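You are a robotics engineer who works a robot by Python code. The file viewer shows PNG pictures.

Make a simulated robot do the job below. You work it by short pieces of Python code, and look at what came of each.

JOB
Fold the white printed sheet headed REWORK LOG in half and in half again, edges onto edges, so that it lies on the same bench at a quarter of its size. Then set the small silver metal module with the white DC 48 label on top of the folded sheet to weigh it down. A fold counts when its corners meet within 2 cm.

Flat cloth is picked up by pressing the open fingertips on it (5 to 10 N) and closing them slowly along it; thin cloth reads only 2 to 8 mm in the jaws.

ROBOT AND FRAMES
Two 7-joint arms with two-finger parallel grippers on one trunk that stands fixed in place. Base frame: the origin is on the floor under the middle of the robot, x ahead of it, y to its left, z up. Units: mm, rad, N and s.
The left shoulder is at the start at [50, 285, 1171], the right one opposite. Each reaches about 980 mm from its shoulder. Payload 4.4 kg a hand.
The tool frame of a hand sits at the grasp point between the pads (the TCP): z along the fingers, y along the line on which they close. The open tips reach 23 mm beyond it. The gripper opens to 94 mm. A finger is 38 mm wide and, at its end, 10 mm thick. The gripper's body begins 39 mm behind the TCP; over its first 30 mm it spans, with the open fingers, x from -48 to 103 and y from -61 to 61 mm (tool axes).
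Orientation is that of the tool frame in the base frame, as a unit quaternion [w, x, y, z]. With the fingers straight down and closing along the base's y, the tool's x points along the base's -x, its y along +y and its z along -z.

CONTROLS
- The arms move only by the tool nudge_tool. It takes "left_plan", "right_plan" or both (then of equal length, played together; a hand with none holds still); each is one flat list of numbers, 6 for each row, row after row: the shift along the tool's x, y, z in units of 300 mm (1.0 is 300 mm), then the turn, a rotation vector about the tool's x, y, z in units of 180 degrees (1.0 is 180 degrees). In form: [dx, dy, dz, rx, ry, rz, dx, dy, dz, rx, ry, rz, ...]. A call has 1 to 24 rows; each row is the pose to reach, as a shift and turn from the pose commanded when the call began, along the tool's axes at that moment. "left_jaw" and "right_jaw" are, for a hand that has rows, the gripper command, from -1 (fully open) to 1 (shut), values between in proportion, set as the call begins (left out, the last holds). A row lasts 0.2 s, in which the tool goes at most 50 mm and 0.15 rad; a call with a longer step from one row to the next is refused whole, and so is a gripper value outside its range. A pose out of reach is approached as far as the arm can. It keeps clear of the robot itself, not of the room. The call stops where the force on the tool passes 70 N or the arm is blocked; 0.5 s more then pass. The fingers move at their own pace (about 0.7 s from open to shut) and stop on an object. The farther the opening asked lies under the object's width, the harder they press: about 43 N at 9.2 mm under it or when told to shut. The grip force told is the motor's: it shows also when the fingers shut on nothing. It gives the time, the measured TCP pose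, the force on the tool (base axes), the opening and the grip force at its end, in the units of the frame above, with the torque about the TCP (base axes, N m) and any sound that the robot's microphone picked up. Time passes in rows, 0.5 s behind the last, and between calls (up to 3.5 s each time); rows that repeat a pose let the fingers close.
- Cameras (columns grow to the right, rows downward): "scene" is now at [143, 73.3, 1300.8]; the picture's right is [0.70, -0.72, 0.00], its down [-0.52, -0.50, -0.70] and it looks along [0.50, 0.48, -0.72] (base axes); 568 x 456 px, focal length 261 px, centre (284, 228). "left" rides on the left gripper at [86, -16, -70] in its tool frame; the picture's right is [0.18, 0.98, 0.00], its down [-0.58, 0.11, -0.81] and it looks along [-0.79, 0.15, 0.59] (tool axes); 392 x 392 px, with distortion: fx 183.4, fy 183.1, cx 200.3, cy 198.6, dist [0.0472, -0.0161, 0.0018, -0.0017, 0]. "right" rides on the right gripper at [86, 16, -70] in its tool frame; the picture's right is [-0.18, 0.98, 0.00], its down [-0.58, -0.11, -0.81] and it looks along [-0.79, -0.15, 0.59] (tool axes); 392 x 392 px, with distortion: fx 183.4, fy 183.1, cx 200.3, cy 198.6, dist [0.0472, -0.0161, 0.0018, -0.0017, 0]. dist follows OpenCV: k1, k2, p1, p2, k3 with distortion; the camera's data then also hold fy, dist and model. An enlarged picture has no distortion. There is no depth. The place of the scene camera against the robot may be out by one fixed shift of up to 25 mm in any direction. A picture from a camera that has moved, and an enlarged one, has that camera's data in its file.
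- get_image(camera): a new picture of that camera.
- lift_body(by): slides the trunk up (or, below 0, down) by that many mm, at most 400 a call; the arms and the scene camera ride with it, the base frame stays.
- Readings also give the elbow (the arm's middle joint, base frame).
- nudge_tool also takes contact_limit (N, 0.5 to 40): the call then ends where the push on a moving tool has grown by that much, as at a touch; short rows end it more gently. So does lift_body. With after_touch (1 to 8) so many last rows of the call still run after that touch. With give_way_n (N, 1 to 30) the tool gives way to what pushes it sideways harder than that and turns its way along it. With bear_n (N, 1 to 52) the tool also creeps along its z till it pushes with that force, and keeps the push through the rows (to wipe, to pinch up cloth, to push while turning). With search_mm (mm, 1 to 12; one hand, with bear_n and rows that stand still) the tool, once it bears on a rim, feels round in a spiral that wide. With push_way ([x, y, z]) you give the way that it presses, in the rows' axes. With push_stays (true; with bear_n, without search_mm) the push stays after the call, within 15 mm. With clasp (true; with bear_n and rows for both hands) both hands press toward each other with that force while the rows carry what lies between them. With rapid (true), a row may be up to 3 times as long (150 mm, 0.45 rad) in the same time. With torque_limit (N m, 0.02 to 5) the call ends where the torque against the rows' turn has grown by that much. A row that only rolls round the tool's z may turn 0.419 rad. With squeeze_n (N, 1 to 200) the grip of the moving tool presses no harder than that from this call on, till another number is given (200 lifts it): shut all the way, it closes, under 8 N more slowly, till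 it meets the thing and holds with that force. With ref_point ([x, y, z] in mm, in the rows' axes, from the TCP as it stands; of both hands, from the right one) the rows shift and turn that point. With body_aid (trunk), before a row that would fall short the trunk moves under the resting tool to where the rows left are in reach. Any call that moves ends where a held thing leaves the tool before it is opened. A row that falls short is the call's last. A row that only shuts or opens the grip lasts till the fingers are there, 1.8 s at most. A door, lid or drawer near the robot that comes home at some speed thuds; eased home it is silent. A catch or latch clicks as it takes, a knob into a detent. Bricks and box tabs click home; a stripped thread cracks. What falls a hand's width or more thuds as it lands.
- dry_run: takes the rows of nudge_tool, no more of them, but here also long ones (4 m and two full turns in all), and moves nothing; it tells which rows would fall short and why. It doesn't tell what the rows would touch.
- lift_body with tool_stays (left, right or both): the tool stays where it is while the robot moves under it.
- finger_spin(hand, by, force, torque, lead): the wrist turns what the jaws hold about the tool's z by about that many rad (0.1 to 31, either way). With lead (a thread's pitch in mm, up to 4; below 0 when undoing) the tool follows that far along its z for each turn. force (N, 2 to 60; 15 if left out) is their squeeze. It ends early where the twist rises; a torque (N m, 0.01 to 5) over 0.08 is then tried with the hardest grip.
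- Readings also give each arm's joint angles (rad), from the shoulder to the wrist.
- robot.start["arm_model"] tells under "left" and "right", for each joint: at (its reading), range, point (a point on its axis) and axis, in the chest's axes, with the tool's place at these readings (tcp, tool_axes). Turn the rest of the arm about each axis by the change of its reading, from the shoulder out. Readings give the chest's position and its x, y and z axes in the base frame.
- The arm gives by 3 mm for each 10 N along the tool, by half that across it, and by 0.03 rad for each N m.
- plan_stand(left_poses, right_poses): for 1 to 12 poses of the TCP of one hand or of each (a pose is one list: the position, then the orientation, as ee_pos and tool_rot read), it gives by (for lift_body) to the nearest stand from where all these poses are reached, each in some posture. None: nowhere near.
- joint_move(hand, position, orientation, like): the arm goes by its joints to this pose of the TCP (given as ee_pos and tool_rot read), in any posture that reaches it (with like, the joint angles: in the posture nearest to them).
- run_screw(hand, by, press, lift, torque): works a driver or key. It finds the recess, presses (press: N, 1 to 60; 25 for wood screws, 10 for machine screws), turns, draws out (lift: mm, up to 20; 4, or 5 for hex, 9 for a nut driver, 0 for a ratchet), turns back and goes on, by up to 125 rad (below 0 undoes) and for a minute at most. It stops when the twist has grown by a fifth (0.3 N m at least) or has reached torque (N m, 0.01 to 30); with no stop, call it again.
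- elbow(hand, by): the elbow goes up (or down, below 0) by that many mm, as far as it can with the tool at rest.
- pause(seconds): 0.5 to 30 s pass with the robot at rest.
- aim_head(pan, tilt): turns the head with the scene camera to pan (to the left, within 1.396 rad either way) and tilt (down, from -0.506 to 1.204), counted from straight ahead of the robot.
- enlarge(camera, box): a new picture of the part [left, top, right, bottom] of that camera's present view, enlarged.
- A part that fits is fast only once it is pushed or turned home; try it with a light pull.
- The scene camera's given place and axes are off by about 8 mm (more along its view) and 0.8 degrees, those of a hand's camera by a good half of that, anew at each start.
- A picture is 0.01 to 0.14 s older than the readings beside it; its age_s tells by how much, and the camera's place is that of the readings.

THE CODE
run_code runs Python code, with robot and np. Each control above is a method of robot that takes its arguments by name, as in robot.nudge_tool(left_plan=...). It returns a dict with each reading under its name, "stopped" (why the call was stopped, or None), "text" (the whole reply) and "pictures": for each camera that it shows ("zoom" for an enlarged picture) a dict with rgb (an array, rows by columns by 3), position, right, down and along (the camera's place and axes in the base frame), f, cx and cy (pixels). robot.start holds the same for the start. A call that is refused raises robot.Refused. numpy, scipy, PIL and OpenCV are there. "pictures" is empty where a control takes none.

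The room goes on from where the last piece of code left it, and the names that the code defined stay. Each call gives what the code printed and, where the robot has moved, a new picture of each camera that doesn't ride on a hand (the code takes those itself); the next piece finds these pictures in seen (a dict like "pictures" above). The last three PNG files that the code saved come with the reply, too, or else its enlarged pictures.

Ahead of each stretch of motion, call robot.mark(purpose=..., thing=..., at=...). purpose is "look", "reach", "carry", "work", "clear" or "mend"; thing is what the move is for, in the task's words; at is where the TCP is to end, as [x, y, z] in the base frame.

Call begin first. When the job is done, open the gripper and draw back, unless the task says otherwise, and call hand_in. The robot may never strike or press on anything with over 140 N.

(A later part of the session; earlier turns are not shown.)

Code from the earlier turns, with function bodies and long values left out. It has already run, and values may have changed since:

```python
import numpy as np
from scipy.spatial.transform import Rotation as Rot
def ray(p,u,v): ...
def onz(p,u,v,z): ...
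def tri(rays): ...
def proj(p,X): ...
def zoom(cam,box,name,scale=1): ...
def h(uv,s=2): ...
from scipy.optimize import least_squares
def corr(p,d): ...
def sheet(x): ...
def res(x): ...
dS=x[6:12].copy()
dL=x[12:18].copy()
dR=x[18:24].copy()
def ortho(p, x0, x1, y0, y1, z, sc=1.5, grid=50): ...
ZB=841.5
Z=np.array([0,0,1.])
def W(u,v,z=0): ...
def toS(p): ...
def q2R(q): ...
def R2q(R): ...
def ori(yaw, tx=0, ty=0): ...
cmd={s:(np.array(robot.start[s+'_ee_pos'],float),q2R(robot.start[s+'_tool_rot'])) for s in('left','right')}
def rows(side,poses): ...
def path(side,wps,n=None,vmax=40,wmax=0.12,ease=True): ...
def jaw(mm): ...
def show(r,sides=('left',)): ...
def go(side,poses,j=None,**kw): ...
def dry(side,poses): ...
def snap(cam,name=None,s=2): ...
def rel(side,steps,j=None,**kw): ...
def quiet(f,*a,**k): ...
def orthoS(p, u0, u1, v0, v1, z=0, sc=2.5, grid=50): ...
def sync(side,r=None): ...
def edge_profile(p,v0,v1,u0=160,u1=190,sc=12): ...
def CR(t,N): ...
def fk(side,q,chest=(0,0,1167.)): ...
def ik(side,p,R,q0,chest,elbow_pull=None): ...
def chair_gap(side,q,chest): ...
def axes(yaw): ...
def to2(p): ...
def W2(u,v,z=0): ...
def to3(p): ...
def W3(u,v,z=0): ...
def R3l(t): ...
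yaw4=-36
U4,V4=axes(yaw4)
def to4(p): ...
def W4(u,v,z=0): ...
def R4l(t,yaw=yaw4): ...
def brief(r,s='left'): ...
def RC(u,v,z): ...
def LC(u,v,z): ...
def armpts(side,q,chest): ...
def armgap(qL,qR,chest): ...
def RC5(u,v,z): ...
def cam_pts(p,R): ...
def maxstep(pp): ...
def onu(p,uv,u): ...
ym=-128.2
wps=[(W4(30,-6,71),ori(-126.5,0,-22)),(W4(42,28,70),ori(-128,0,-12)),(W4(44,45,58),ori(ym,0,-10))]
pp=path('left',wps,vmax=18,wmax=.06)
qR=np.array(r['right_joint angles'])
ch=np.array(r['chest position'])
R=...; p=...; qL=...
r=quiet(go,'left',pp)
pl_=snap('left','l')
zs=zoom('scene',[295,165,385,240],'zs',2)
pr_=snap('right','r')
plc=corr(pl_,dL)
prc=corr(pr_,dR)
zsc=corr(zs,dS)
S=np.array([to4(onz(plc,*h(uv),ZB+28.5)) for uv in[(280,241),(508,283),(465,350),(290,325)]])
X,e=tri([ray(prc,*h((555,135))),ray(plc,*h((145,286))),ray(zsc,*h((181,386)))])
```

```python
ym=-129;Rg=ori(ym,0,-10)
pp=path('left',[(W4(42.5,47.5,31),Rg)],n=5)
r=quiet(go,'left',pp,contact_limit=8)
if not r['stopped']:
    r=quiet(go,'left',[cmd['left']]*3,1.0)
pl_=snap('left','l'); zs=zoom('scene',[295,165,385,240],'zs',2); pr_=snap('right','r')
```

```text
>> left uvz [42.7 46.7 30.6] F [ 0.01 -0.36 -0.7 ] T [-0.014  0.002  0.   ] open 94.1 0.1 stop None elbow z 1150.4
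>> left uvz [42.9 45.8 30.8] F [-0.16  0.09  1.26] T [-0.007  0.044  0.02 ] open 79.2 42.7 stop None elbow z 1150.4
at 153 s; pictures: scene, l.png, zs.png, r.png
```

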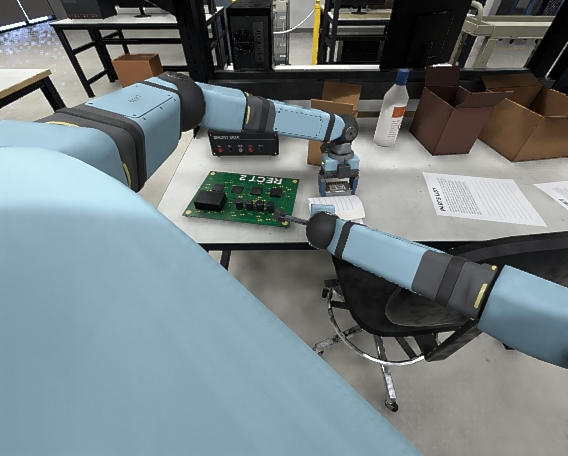

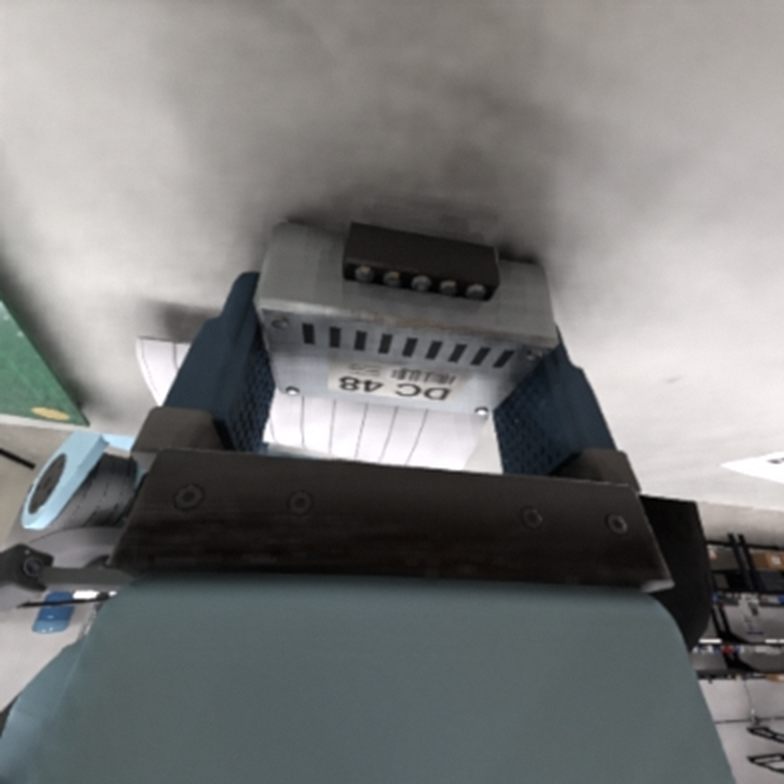

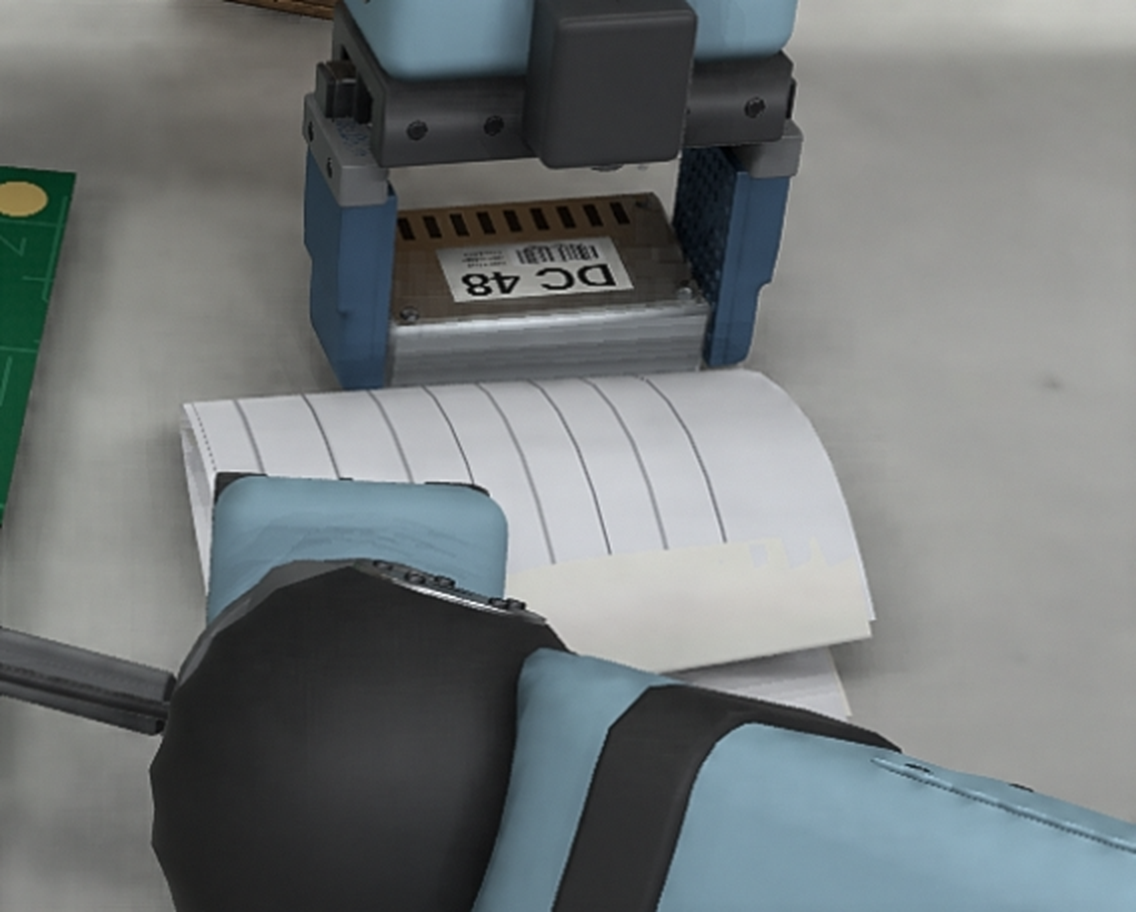

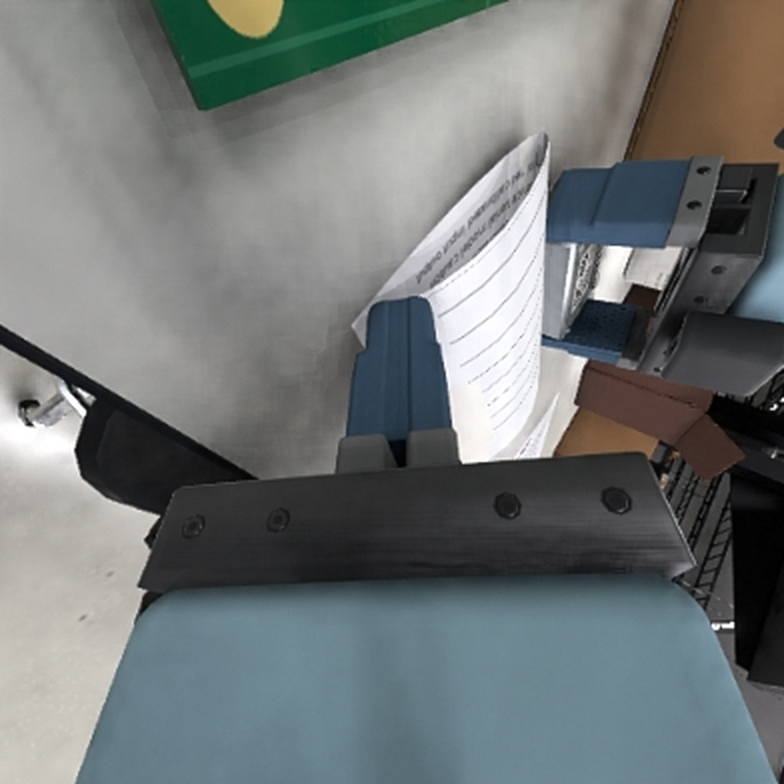

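```python
plg=corr(pl_,dL)
XS=[]
for a_,b_ in zip([(280,241),(508,283),(465,350),(290,325)],[(280,322),(533,355),(482,411),(292,391)]):
    X,e=tri([ray(plc,*h(a_)),ray(plg,*h(b_))]);XS.append(to4(X));print(to4(X).round(1),e)
Sg=np.array([to4(onz(plg,*h(uv),ZB+28)) for uv in[(280,322),(533,355),(482,411),(292,391)]]);print(Sg.round(1),Sg.mean(0))
pg=np.array(r['left_ee_pos']);Rgm=q2R(r['left_tool_rot'])
print(to4(pg),np.degrees((Rgm*Rg.inv()).as_rotvec()))
```

```text
[ 9.2 63.5 24.7] [0.1, 0.1]
[78.4 62.9 27.3] [1.4, 1.4]
[75.5 27.4 28.9] [1.1, 1.1]
[ 7.9 27.8 27.2] [0.1, 0.1]
[[10.7 68.  28. ]
 [78.9 64.8 28. ]
 [77.1 26.2 28. ]
 [ 8.4 29.6 28. ]] [43.78483628 47.13225253 28.        ]
[42.87434669 45.80869695 30.8       ] [ 0.34154514 -0.30986037 -0.02658414]
at 153 s; pictures: none, as the robot has not moved
```

```python
Um,Vm=axes(ym+90)   # module's long and short axes
Bc=W4(43,45.5,-1)   # bottom centre as gripped
offT=Rg.inv().apply(pg-Bc)   # TCP from bottom centre, tool axes
def MP(u,v,z,t=0,back=18,yaw=ym):
    # bottom point 'back' mm behind the centre at (u,v,z), front down by t degrees
    R=ori(yaw,0,-(10-t)); Rrel=R*Rg.inv()
    return (W4(u,v,z)-Rrel.apply(Vm*back)+R.apply(offT),R)
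print([to4(MP(40,-27,18,t)[0]).round(1) for t in(0,10,17)])
wps=[(W4(42.5,50,46),Rg),(W4(42,42,70),Rg),(W4(41,0,78),Rg),(MP(40,-27,42)[0],Rg),MP(40,-27,30)]
pp=path('left',wps,vmax=18,wmax=.06);print(len(pp))
robot.mark(purpose='carry',thing='DC 48 module onto the folded sheet',at=[float(a) for a in MP(40,-27,18,17)[0]])
r=quiet(go,'left',pp); brief(r,'right')
pl_=snap('left','l'); zs=zoom('scene',[295,165,385,240],'zs',2); zr=zoom('right',[150,50,330,230],'zr',2)
```

```text
[array([ 38.9, -44.7,  49.8]), array([ 38.7, -49.9,  46.2]), array([ 38.5, -53.2,  43.2])]
11
>> left uvz [ 39.9 -45.9  60.8] F [ 0.15 -0.38 -0.6 ] T [-0.01 -0.02  0.  ] open 79.2 42.5 stop None elbow z 1165.3
>> right uvz [-44.9 -80.4  21.8] F [0.3 0.1 3. ] T [ 0.056 -0.009 -0.06 ] open 0.0 33.0 stop None elbow z 1069.4
at 155 s; pictures: scene, l.png, zs.png, zr.png
```

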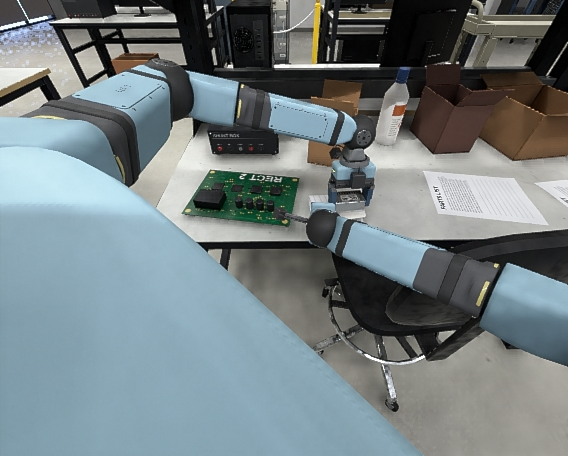

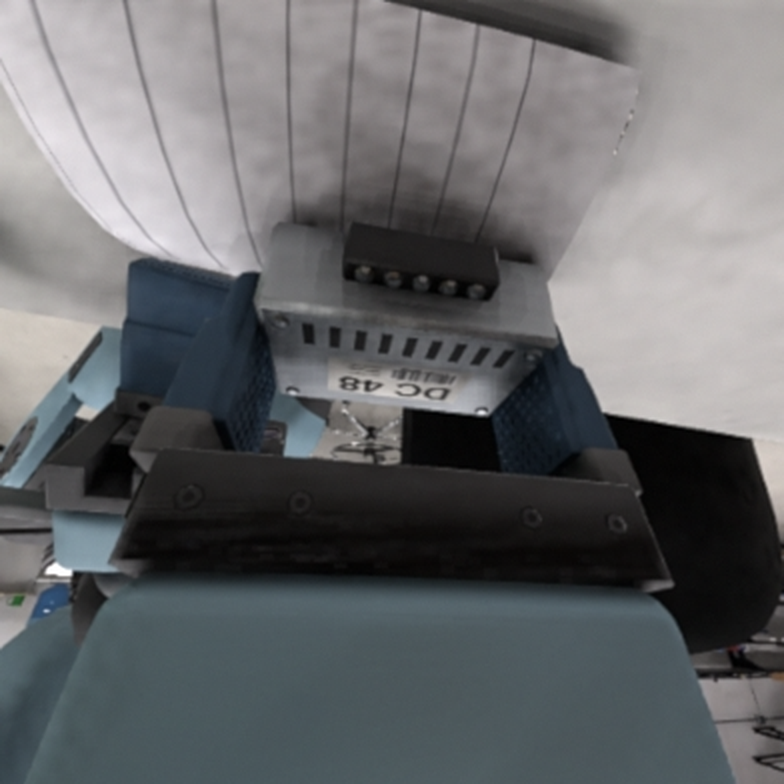

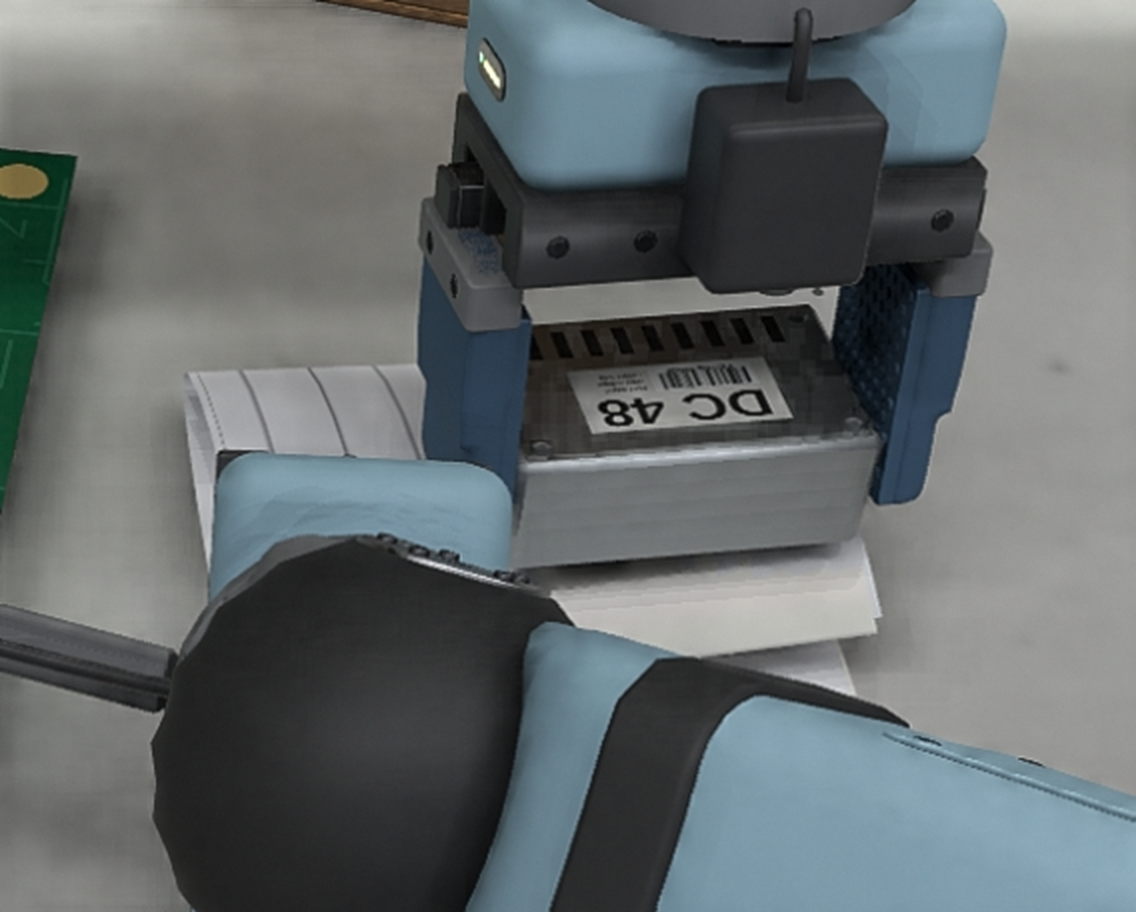

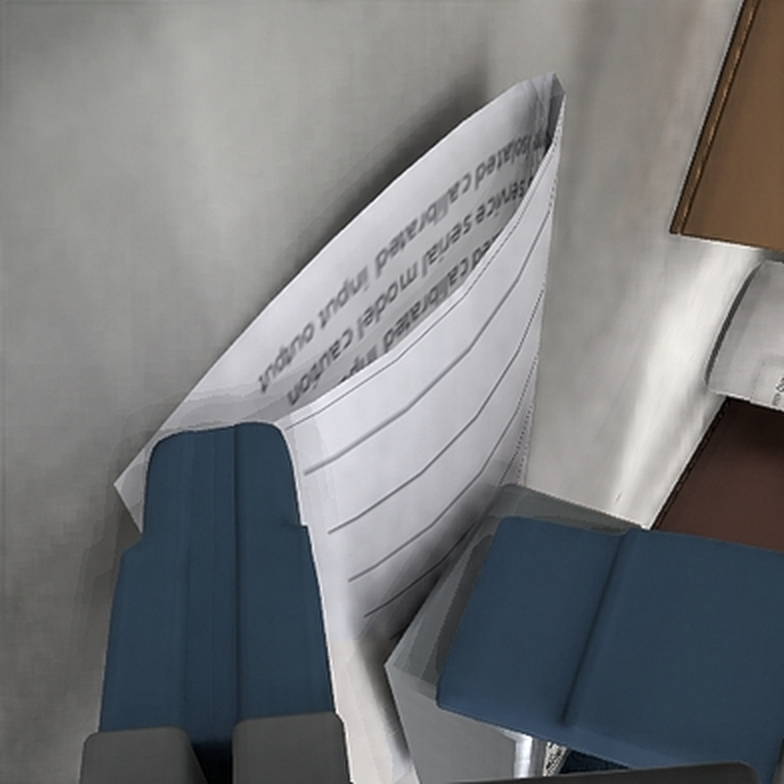

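```python
plc=corr(pl_,dL)
for z_ in(5,10,15,20): print(z_,to4(onz(plc,*h((638,70)),ZB+z_)).round(1),to4(onz(plc,*h((420,8)),ZB+z_)).round(1))
zrc=corr(zr,dR); zsc=corr(zs,dS)
X,e=tri([ray(zrc,*h((561,85))),ray(zsc,*h((186,373)))]);print('crease -u end',to4(X).round(1),e)
print('bottom corner',to4(onz(zrc,*h((114,485)),ZB+1)).round(1))
r=quiet(go,'left',path('left',[MP(40,-27,17)],n=4,ease=False)+[MP(40,-27,17)]*2,contact_limit=6)
pl_=snap('left','l'); zs=zoom('scene',[295,165,385,240],'zs',2); zr=zoom('right',[150,50,330,230],'zr',2)
```

```text
5 [89.6 14.6  5. ] [36.6 18.1  5. ]
10 [87.  16.3 10. ] [36.4 19.7 10. ]
15 [84.4 18.  15. ] [36.2 21.2 15. ]
20 [81.8 19.7 20. ] [35.9 22.7 20. ]
crease -u end [-38.9  32.1  16. ] [1.7, 1.7]
bottom corner [-55.7 -74.2   1. ]
>> left uvz [ 38.6 -45.7  48.3] F [ 0.26 -0.07  1.49] T [ 0.021  0.09  -0.01 ] open 79.2 43.3 stop None elbow z 1158.3
at 157 s; pictures: scene, l.png, zs.png, zr.png
```

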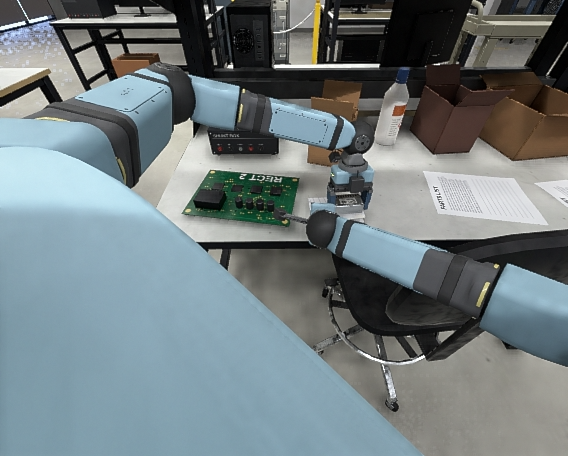

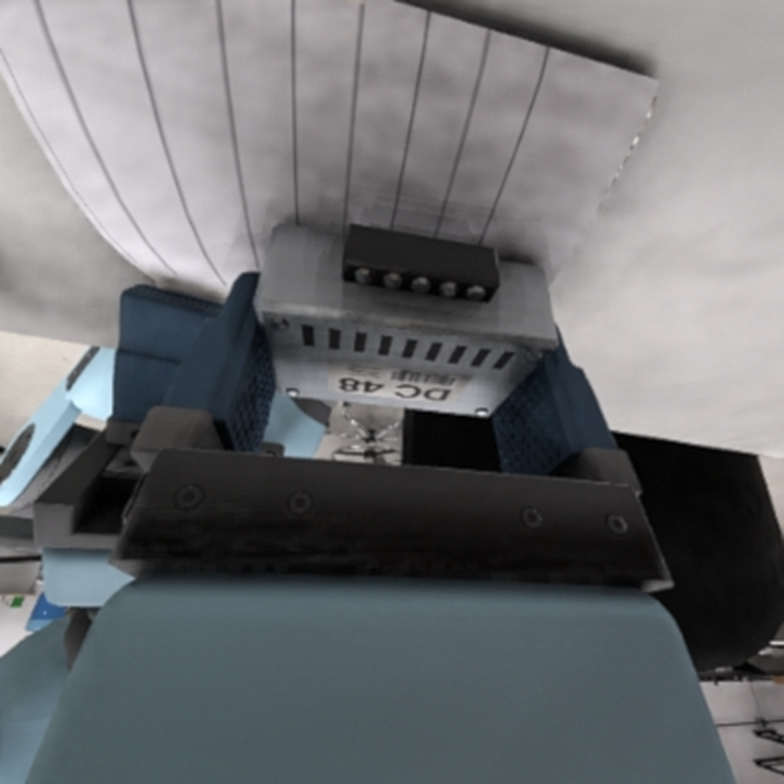

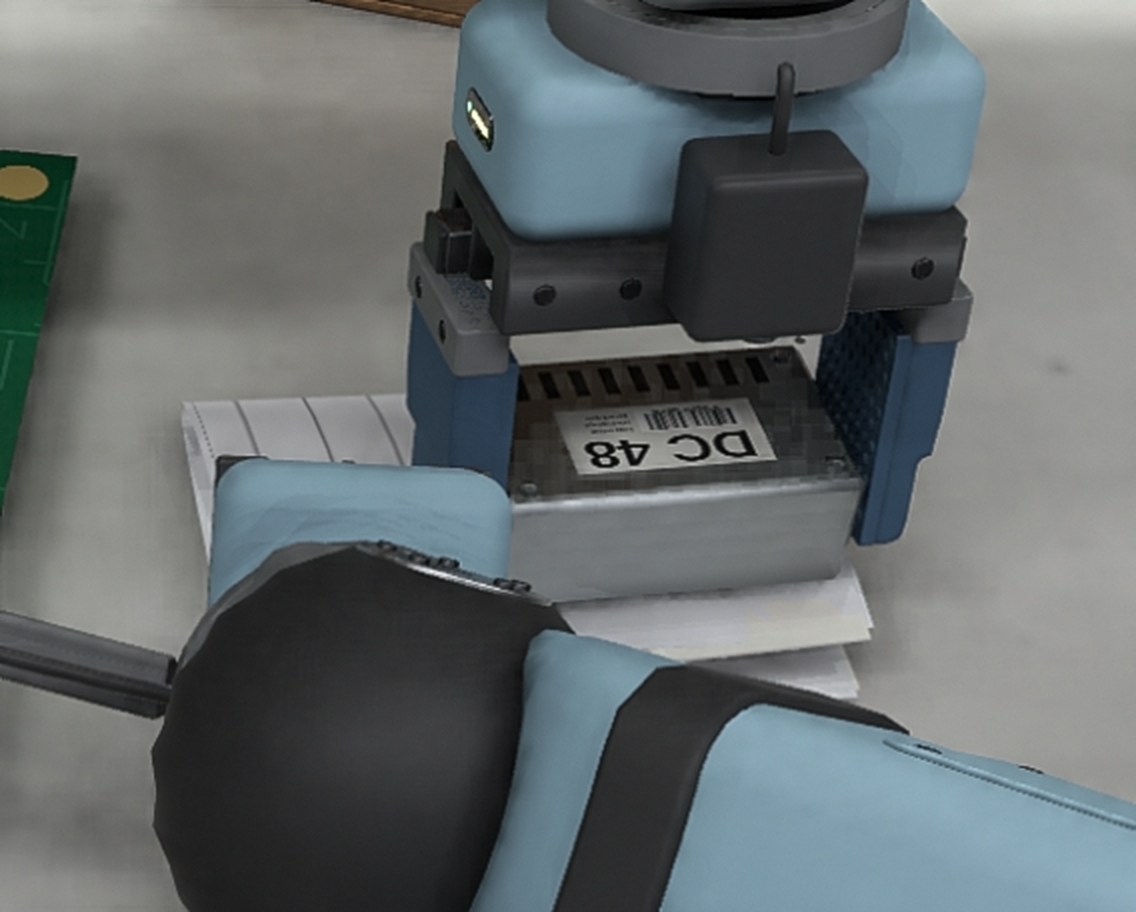

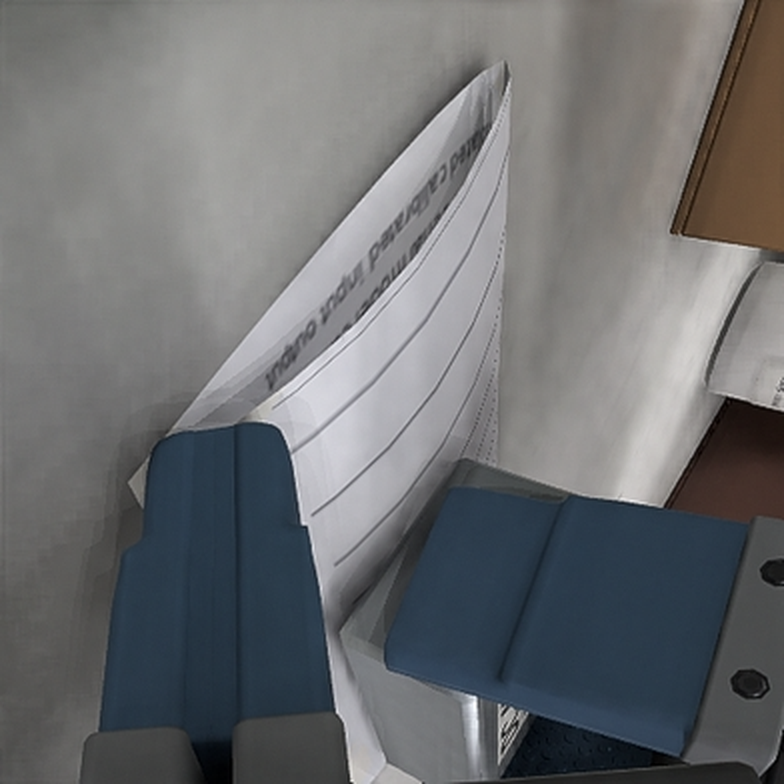

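```python
robot.mark(purpose='work',thing='REWORK LOG sheet: press the fold flat with the module',at=[float(a) for a in MP(40,-27,6)[0]])
r=quiet(go,'left',path('left',[MP(40,-27,5)],n=5,ease=False)+[MP(40,-27,5)]*2,contact_limit=15); brief(r,'right')
pl_=snap('left','l'); zs=zoom('scene',[295,165,385,240],'zs',2); zr=zoom('right',[150,50,330,230],'zr',2)
```

```text
>> left uvz [ 41.7 -43.4  38.5] F [ 0.28 -0.52  3.67] T [0.075 0.067 0.03 ] open 79.2 42.8 stop None elbow z 1155.0
>> right uvz [-45.5 -82.7  21.6] F [-1.66 -0.72  4.19] T [0.085 0.037 0.03 ] open 0.0 33.3 stop None elbow z 1070.2
at 158 s; pictures: scene, l.png, zs.png, zr.png
```

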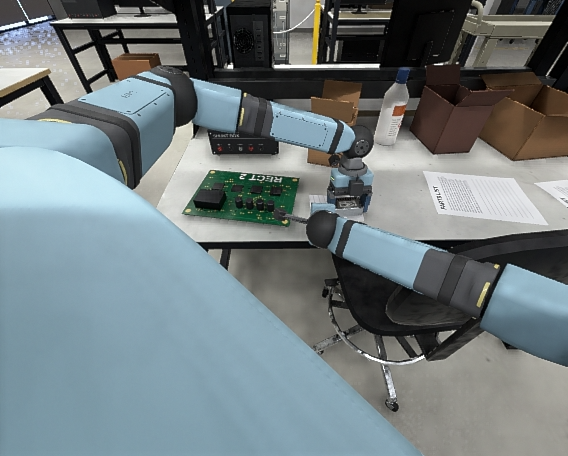

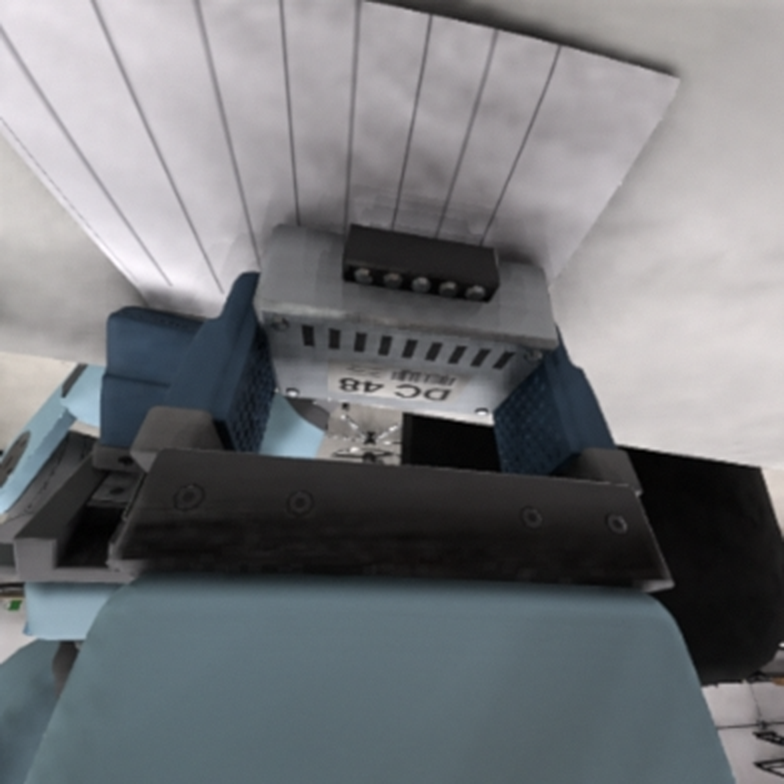

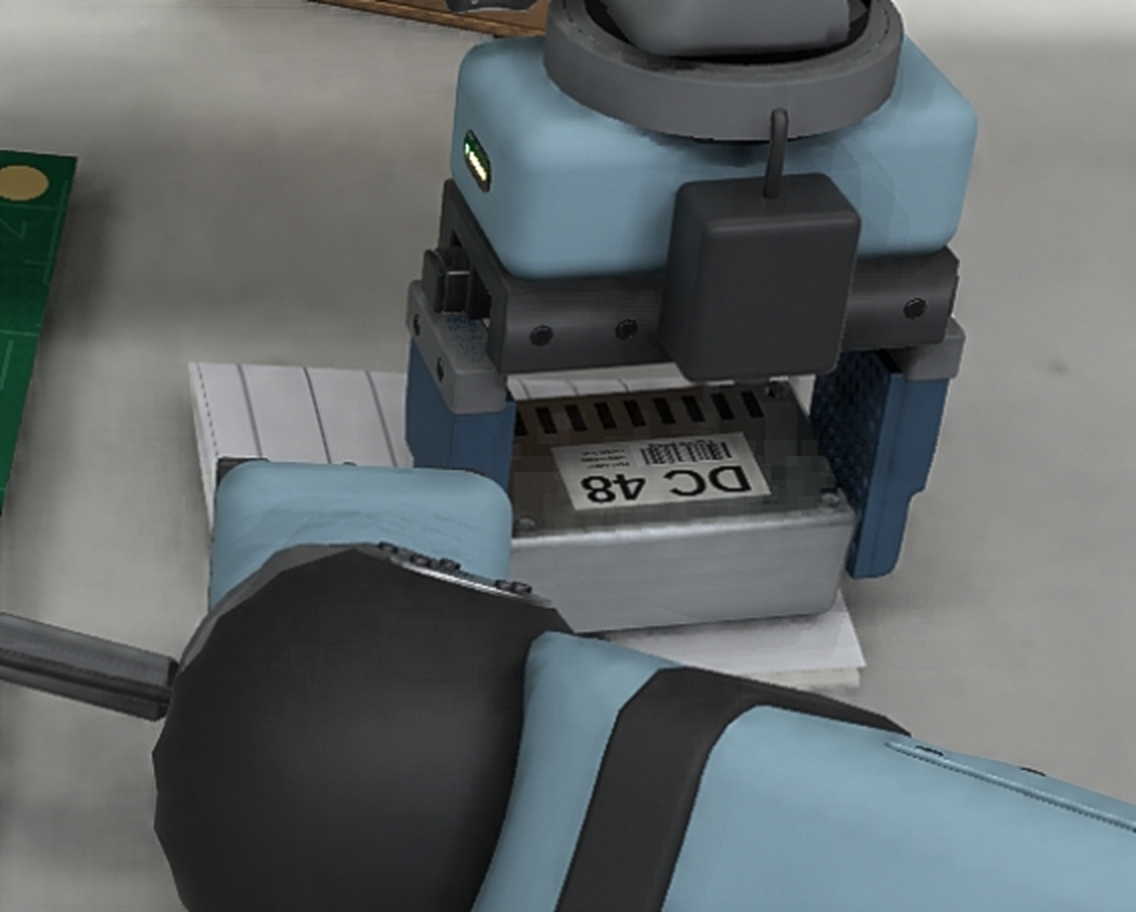

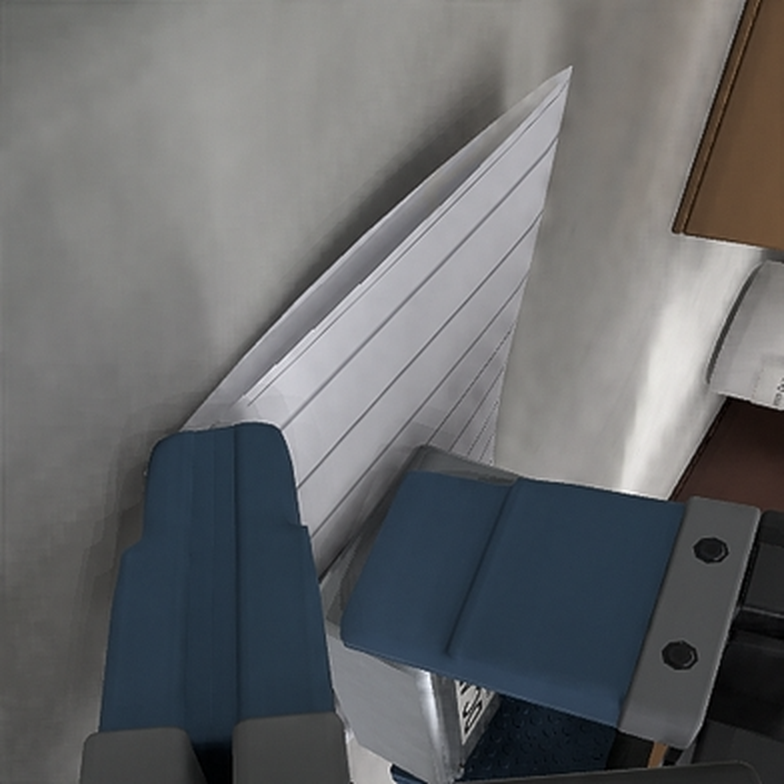

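```python
r=quiet(go,'left',path('left',[MP(40,-27,-3)],n=4,ease=False)+[MP(40,-27,-3)]*3,contact_limit=14)
pl_=snap('left','l'); zs=zoom('scene',[295,165,385,240],'zs',2); zr=zoom('right',[150,50,330,230],'zr',2)
```

```text
>> left uvz [ 40.6 -45.6  33.2] F [-1.1  -2.5   9.46] T [0.022 0.14  0.02 ] open 79.8 43.2 stop None elbow z 1149.8
at 160 s; pictures: scene, l.png, zs.png, zr.png
```

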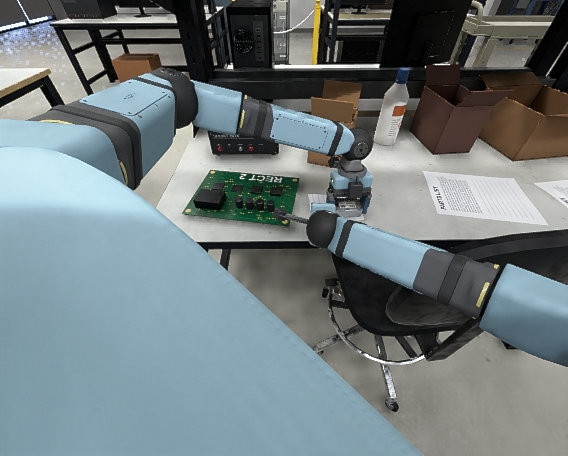

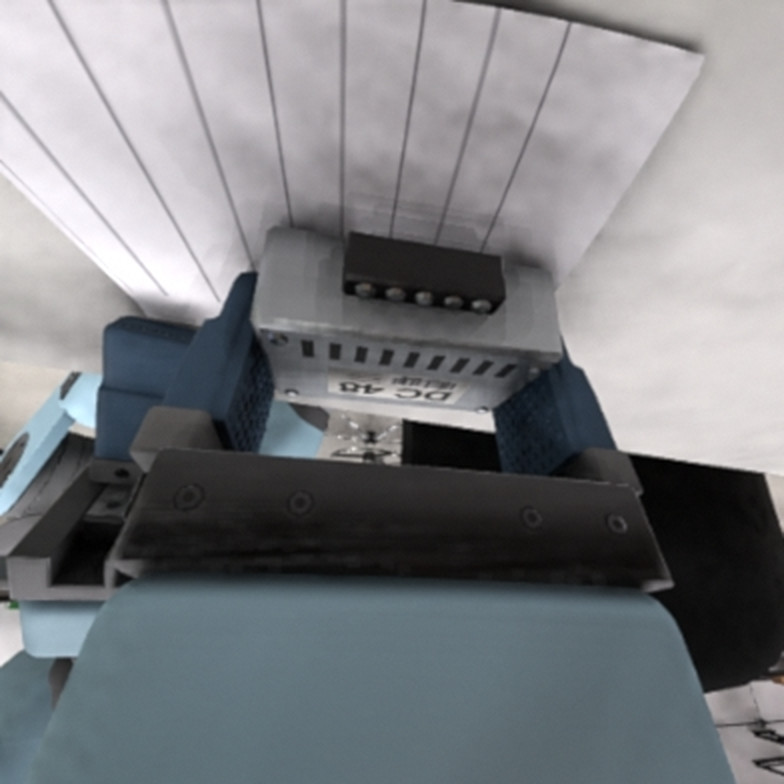

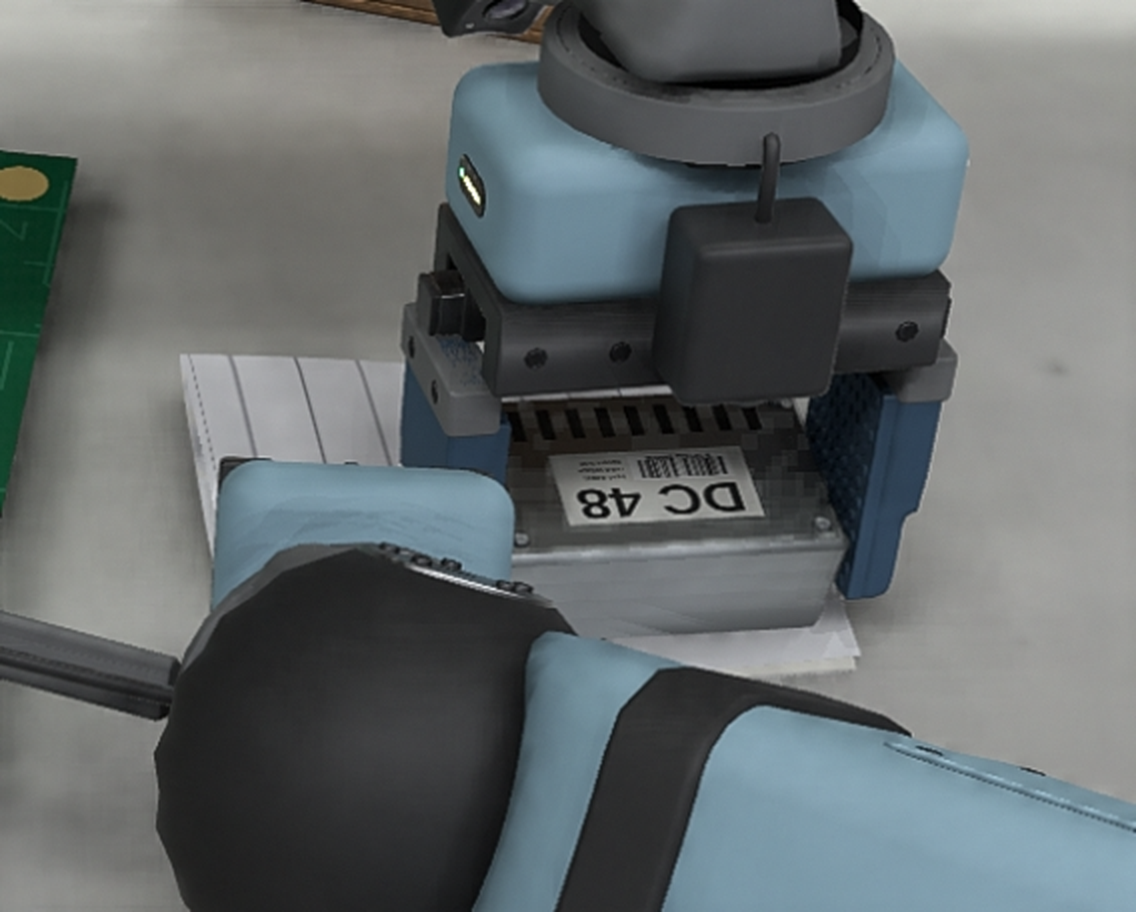

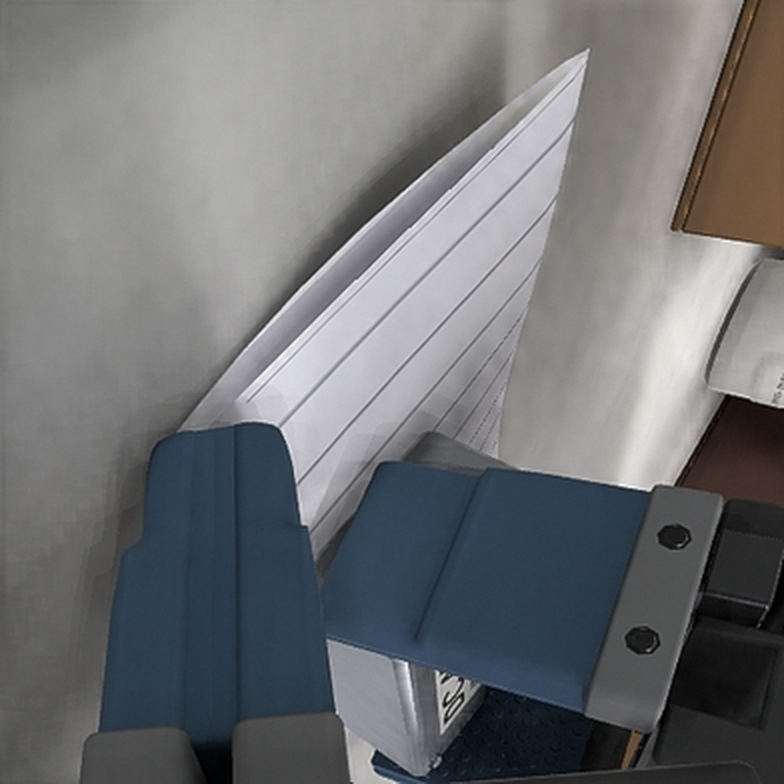

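```python
plc=corr(pl_,dL)
# module model in its own axes (x along, y back, z up from bottom centre), from the grip picture
obj=np.array([[-34.2,19,29],[34.2,19,29],[34.2,-19,29],[-34.2,-19,29]],float)
def modpose(p,px,x0,idx=None,extra=None):
    def f(x):
        R=Rot.from_euler('z',yaw4,degrees=True)*Rot.from_euler('ZXY',x[3:6],degrees=True)
        e=[]
        for q,uv in px: e+=list(proj(p,W4(*x[:3])+R.apply(q))-np.array(h(uv)))
        return e
    s=least_squares(f,x0);return s.x.round(1),np.abs(s.fun).max().round(2)
zl=zoom('left',[115,100,295,220],'zl',2)
print(modpose(plg,list(zip(obj,[(280,322),(533,355),(482,411),(292,391)])),[43,45,-1,-3,0,0]))
print(modpose(plc,list(zip(obj,[(279,340),(540,371),(482,410),(292,393)])),[43,-45,5,-3,0,0]))
print(r['text'])
```

```text
(array([43.7, 47.3, -0.8, -3.2, -0.4,  0.3]), np.float64(0.08))
(array([ 44.1, -40.6,   3.7,  -4.5,   7.4,   1.6]), np.float64(0.37))
time_s: 160.0
left_ee_pos: [620.0, 328.4, 874.7]
left_tool_rot: [0.036, 0.899, 0.43, -0.077]
left_force: [-1.8, -1.7, 7.9]
left_mean force: [-2.36, -1.38, 9.46]
left_torque: [0.1, 0.1, 0.02]
left_opening: 79.8
left_finger_force: 43.2
left_joint angles: [1.408, 0.848, -1.744, 1.545, 1.646, -1.274, -1.585]
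left_elbow: [341.5, 585.8, 1149.8]
right_ee_pos: [530.6, 348.4, 862.9]
right_tool_rot: [0.187, 0.38, 0.814, 0.399]
right_force: [0.4, 0.1, 4.8]
right_mean force: [0.33, -0.03, 2.98]
right_still pressing with: 4
right_torque: [0.07, 0.01, 0.02]
right_opening: 0.0
right_finger_force: 33.6
right_joint angles: [1.229, -0.363, -1.84, 1.133, -2.726, 0.867, -0.237]
right_elbow: [412.9, -117.7, 1070.2]
left joints allow a turn about the tool's z of: [1.396, -4.538]
trunk travel left (down, up): [-281.0, 282.0]
chest position: [-1.1, -0.6, 1203.0]
chest axes: [[1.0, 0.0, 0.0014], [0.0, 1.0, 0.0009], [-0.0014, -0.0009, 1.0]]
head pan, tilt: [0.77, 0.801]
at 160 s; pictures: zl.png
```

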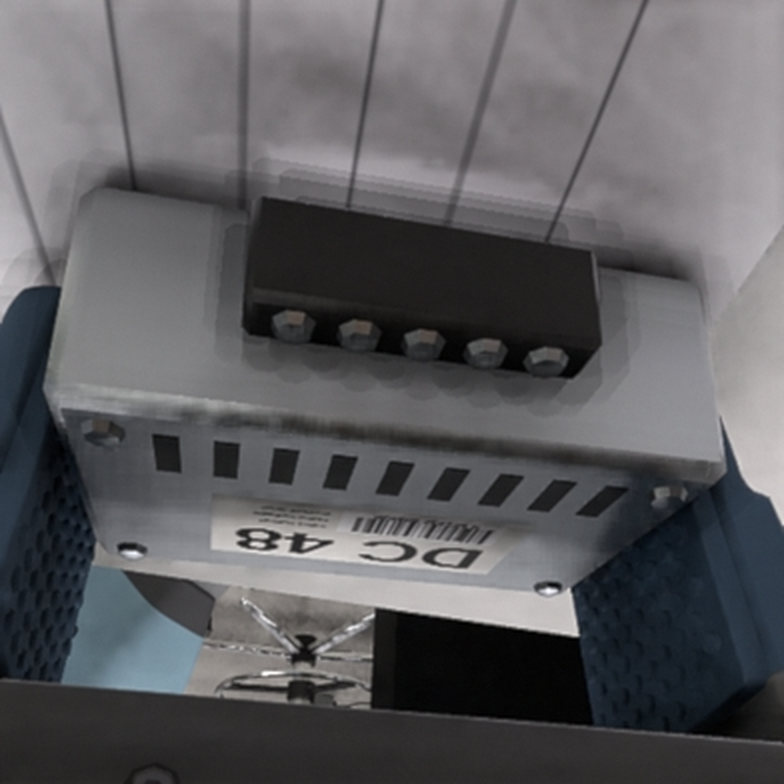

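```python
pm=np.array(r['left_ee_pos']);Rm_=q2R(r['left_tool_rot'])
Fe=W4(42.5,-63.4,0.7); Ua=axes(yaw4-4)[0]
def TP(t,dz,dv=0,roll=0):
    Q=Rot.from_rotvec(np.radians(roll)*V4)*Rot.from_rotvec(np.radians(t-7.4)*Ua)
    return (Fe+Q.apply(pm-Fe)+dz*Z+dv*V4,Q*Rm_)
print(to4(cmd['left'][0]),to4(TP(13,2)[0]))
robot.mark(purpose='carry',thing='DC 48 module: ease off until the folded sheet carries it',at=[float(a) for a in TP(14,2.5)[0]])
r=quiet(go,'left',path('left',[TP(13,2.5)],n=4,ease=False)+[TP(13,2.5)]*3); brief(r,'right')
pl_=snap('left','l'); zs=zoom('scene',[295,165,385,240],'zs',2); zr=zoom('right',[150,50,330,230],'zr',2)
```

```text
[ 38.93229948 -44.66663468  28.8       ] [ 40.33911798 -48.85438003  36.76380991]
>> left uvz [ 41.5 -49.3  36.4] F [-0.31  0.02  0.41] T [0.052 0.013 0.02 ] open 79.8 43.3 stop None elbow z 1158.7
>> right uvz [-43.6 -82.5  21. ] F [ 0.17 -0.52  4.05] T [0.076 0.031 0.02 ] open 0.0 32.9 stop None elbow z 1070.2
at 162 s; pictures: scene, l.png, zs.png, zr.png
```

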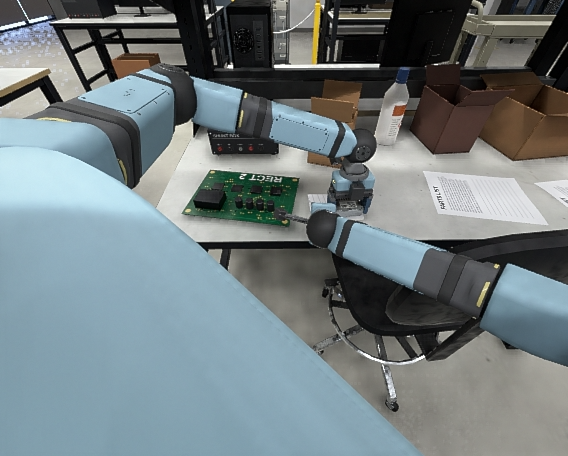

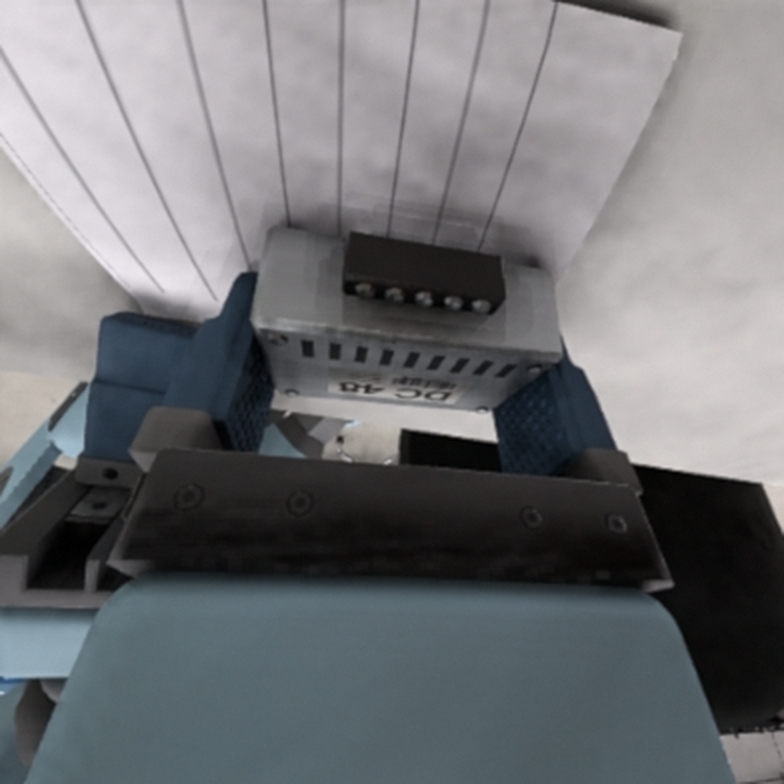

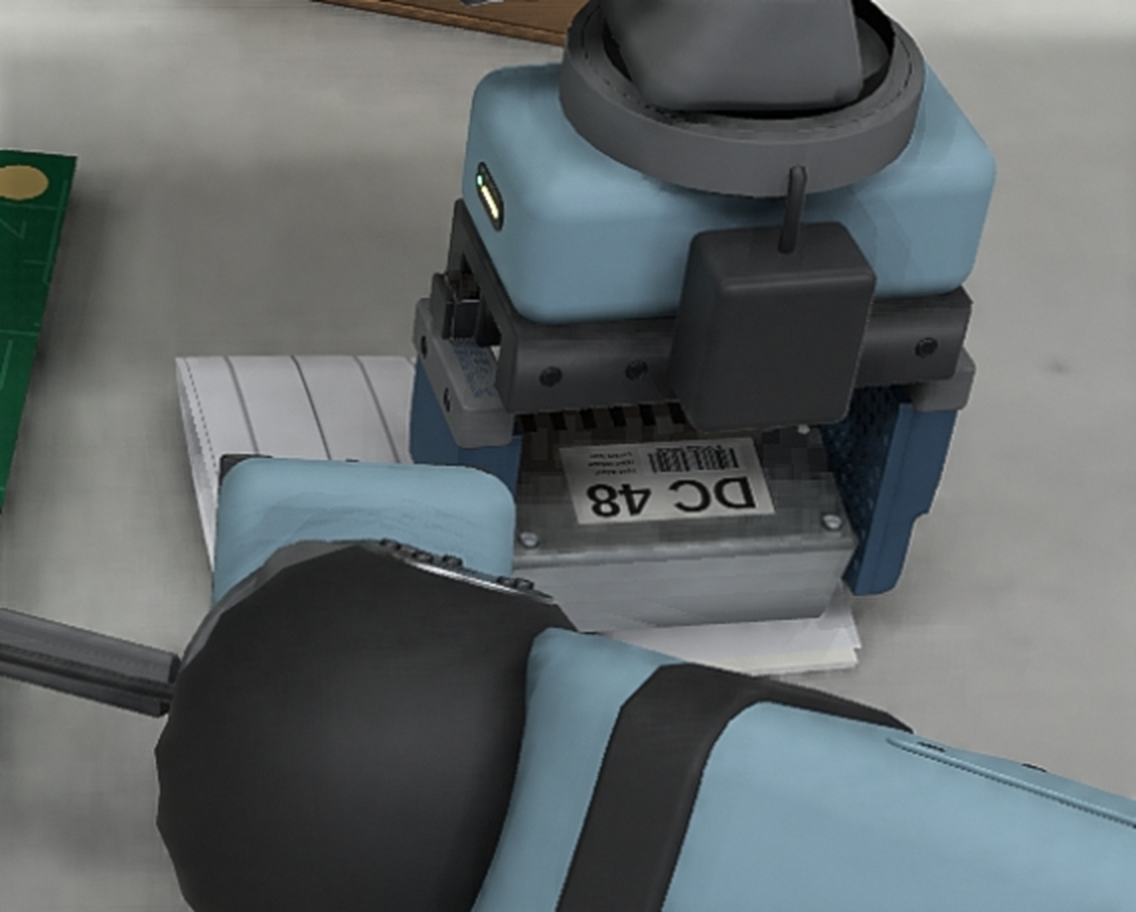

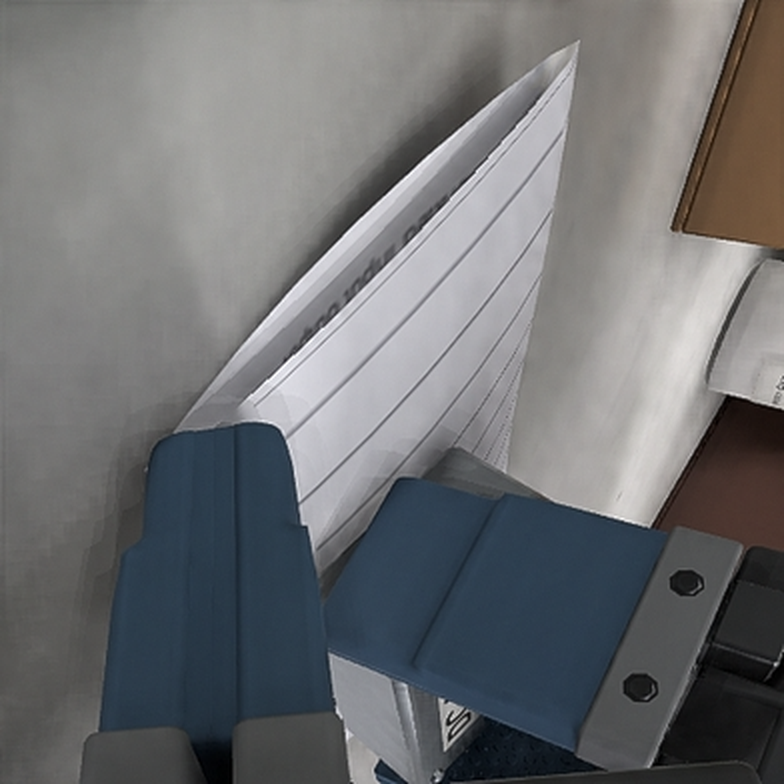

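```python
r=quiet(go,'left',path('left',[TP(16,2.3,0,0.8)],n=2,ease=False)+[TP(16,2.3,0,0.8)]*5); brief(r,'right')
pl_=snap('left','l'); zs=zoom('scene',[295,165,385,240],'zs',2); zr=zoom('right',[150,50,330,230],'zr',2)
print(modpose(corr(pl_,dL),list(zip(obj,[(279,340),(540,371),(482,410),(292,393)])),[43,-45,5,-3,0,0]))
```

```text
>> left uvz [ 41.4 -51.5  37.2] F [ 0.23 -0.03  0.24] T [0.049 0.035 0.01 ] open 79.8 43.3 stop None elbow z 1159.7
>> right uvz [-43.6 -82.4  21.1] F [-0.18 -0.08  3.89] T [ 0.117  0.06  -0.01 ] open 0.0 32.9 stop None elbow z 1070.2
(array([ 43.8, -41.3,   8.9,  -4.6,  15.9,   2.4]), np.float64(0.37))
at 163 s; pictures: scene, l.png, zs.png, zr.png
```

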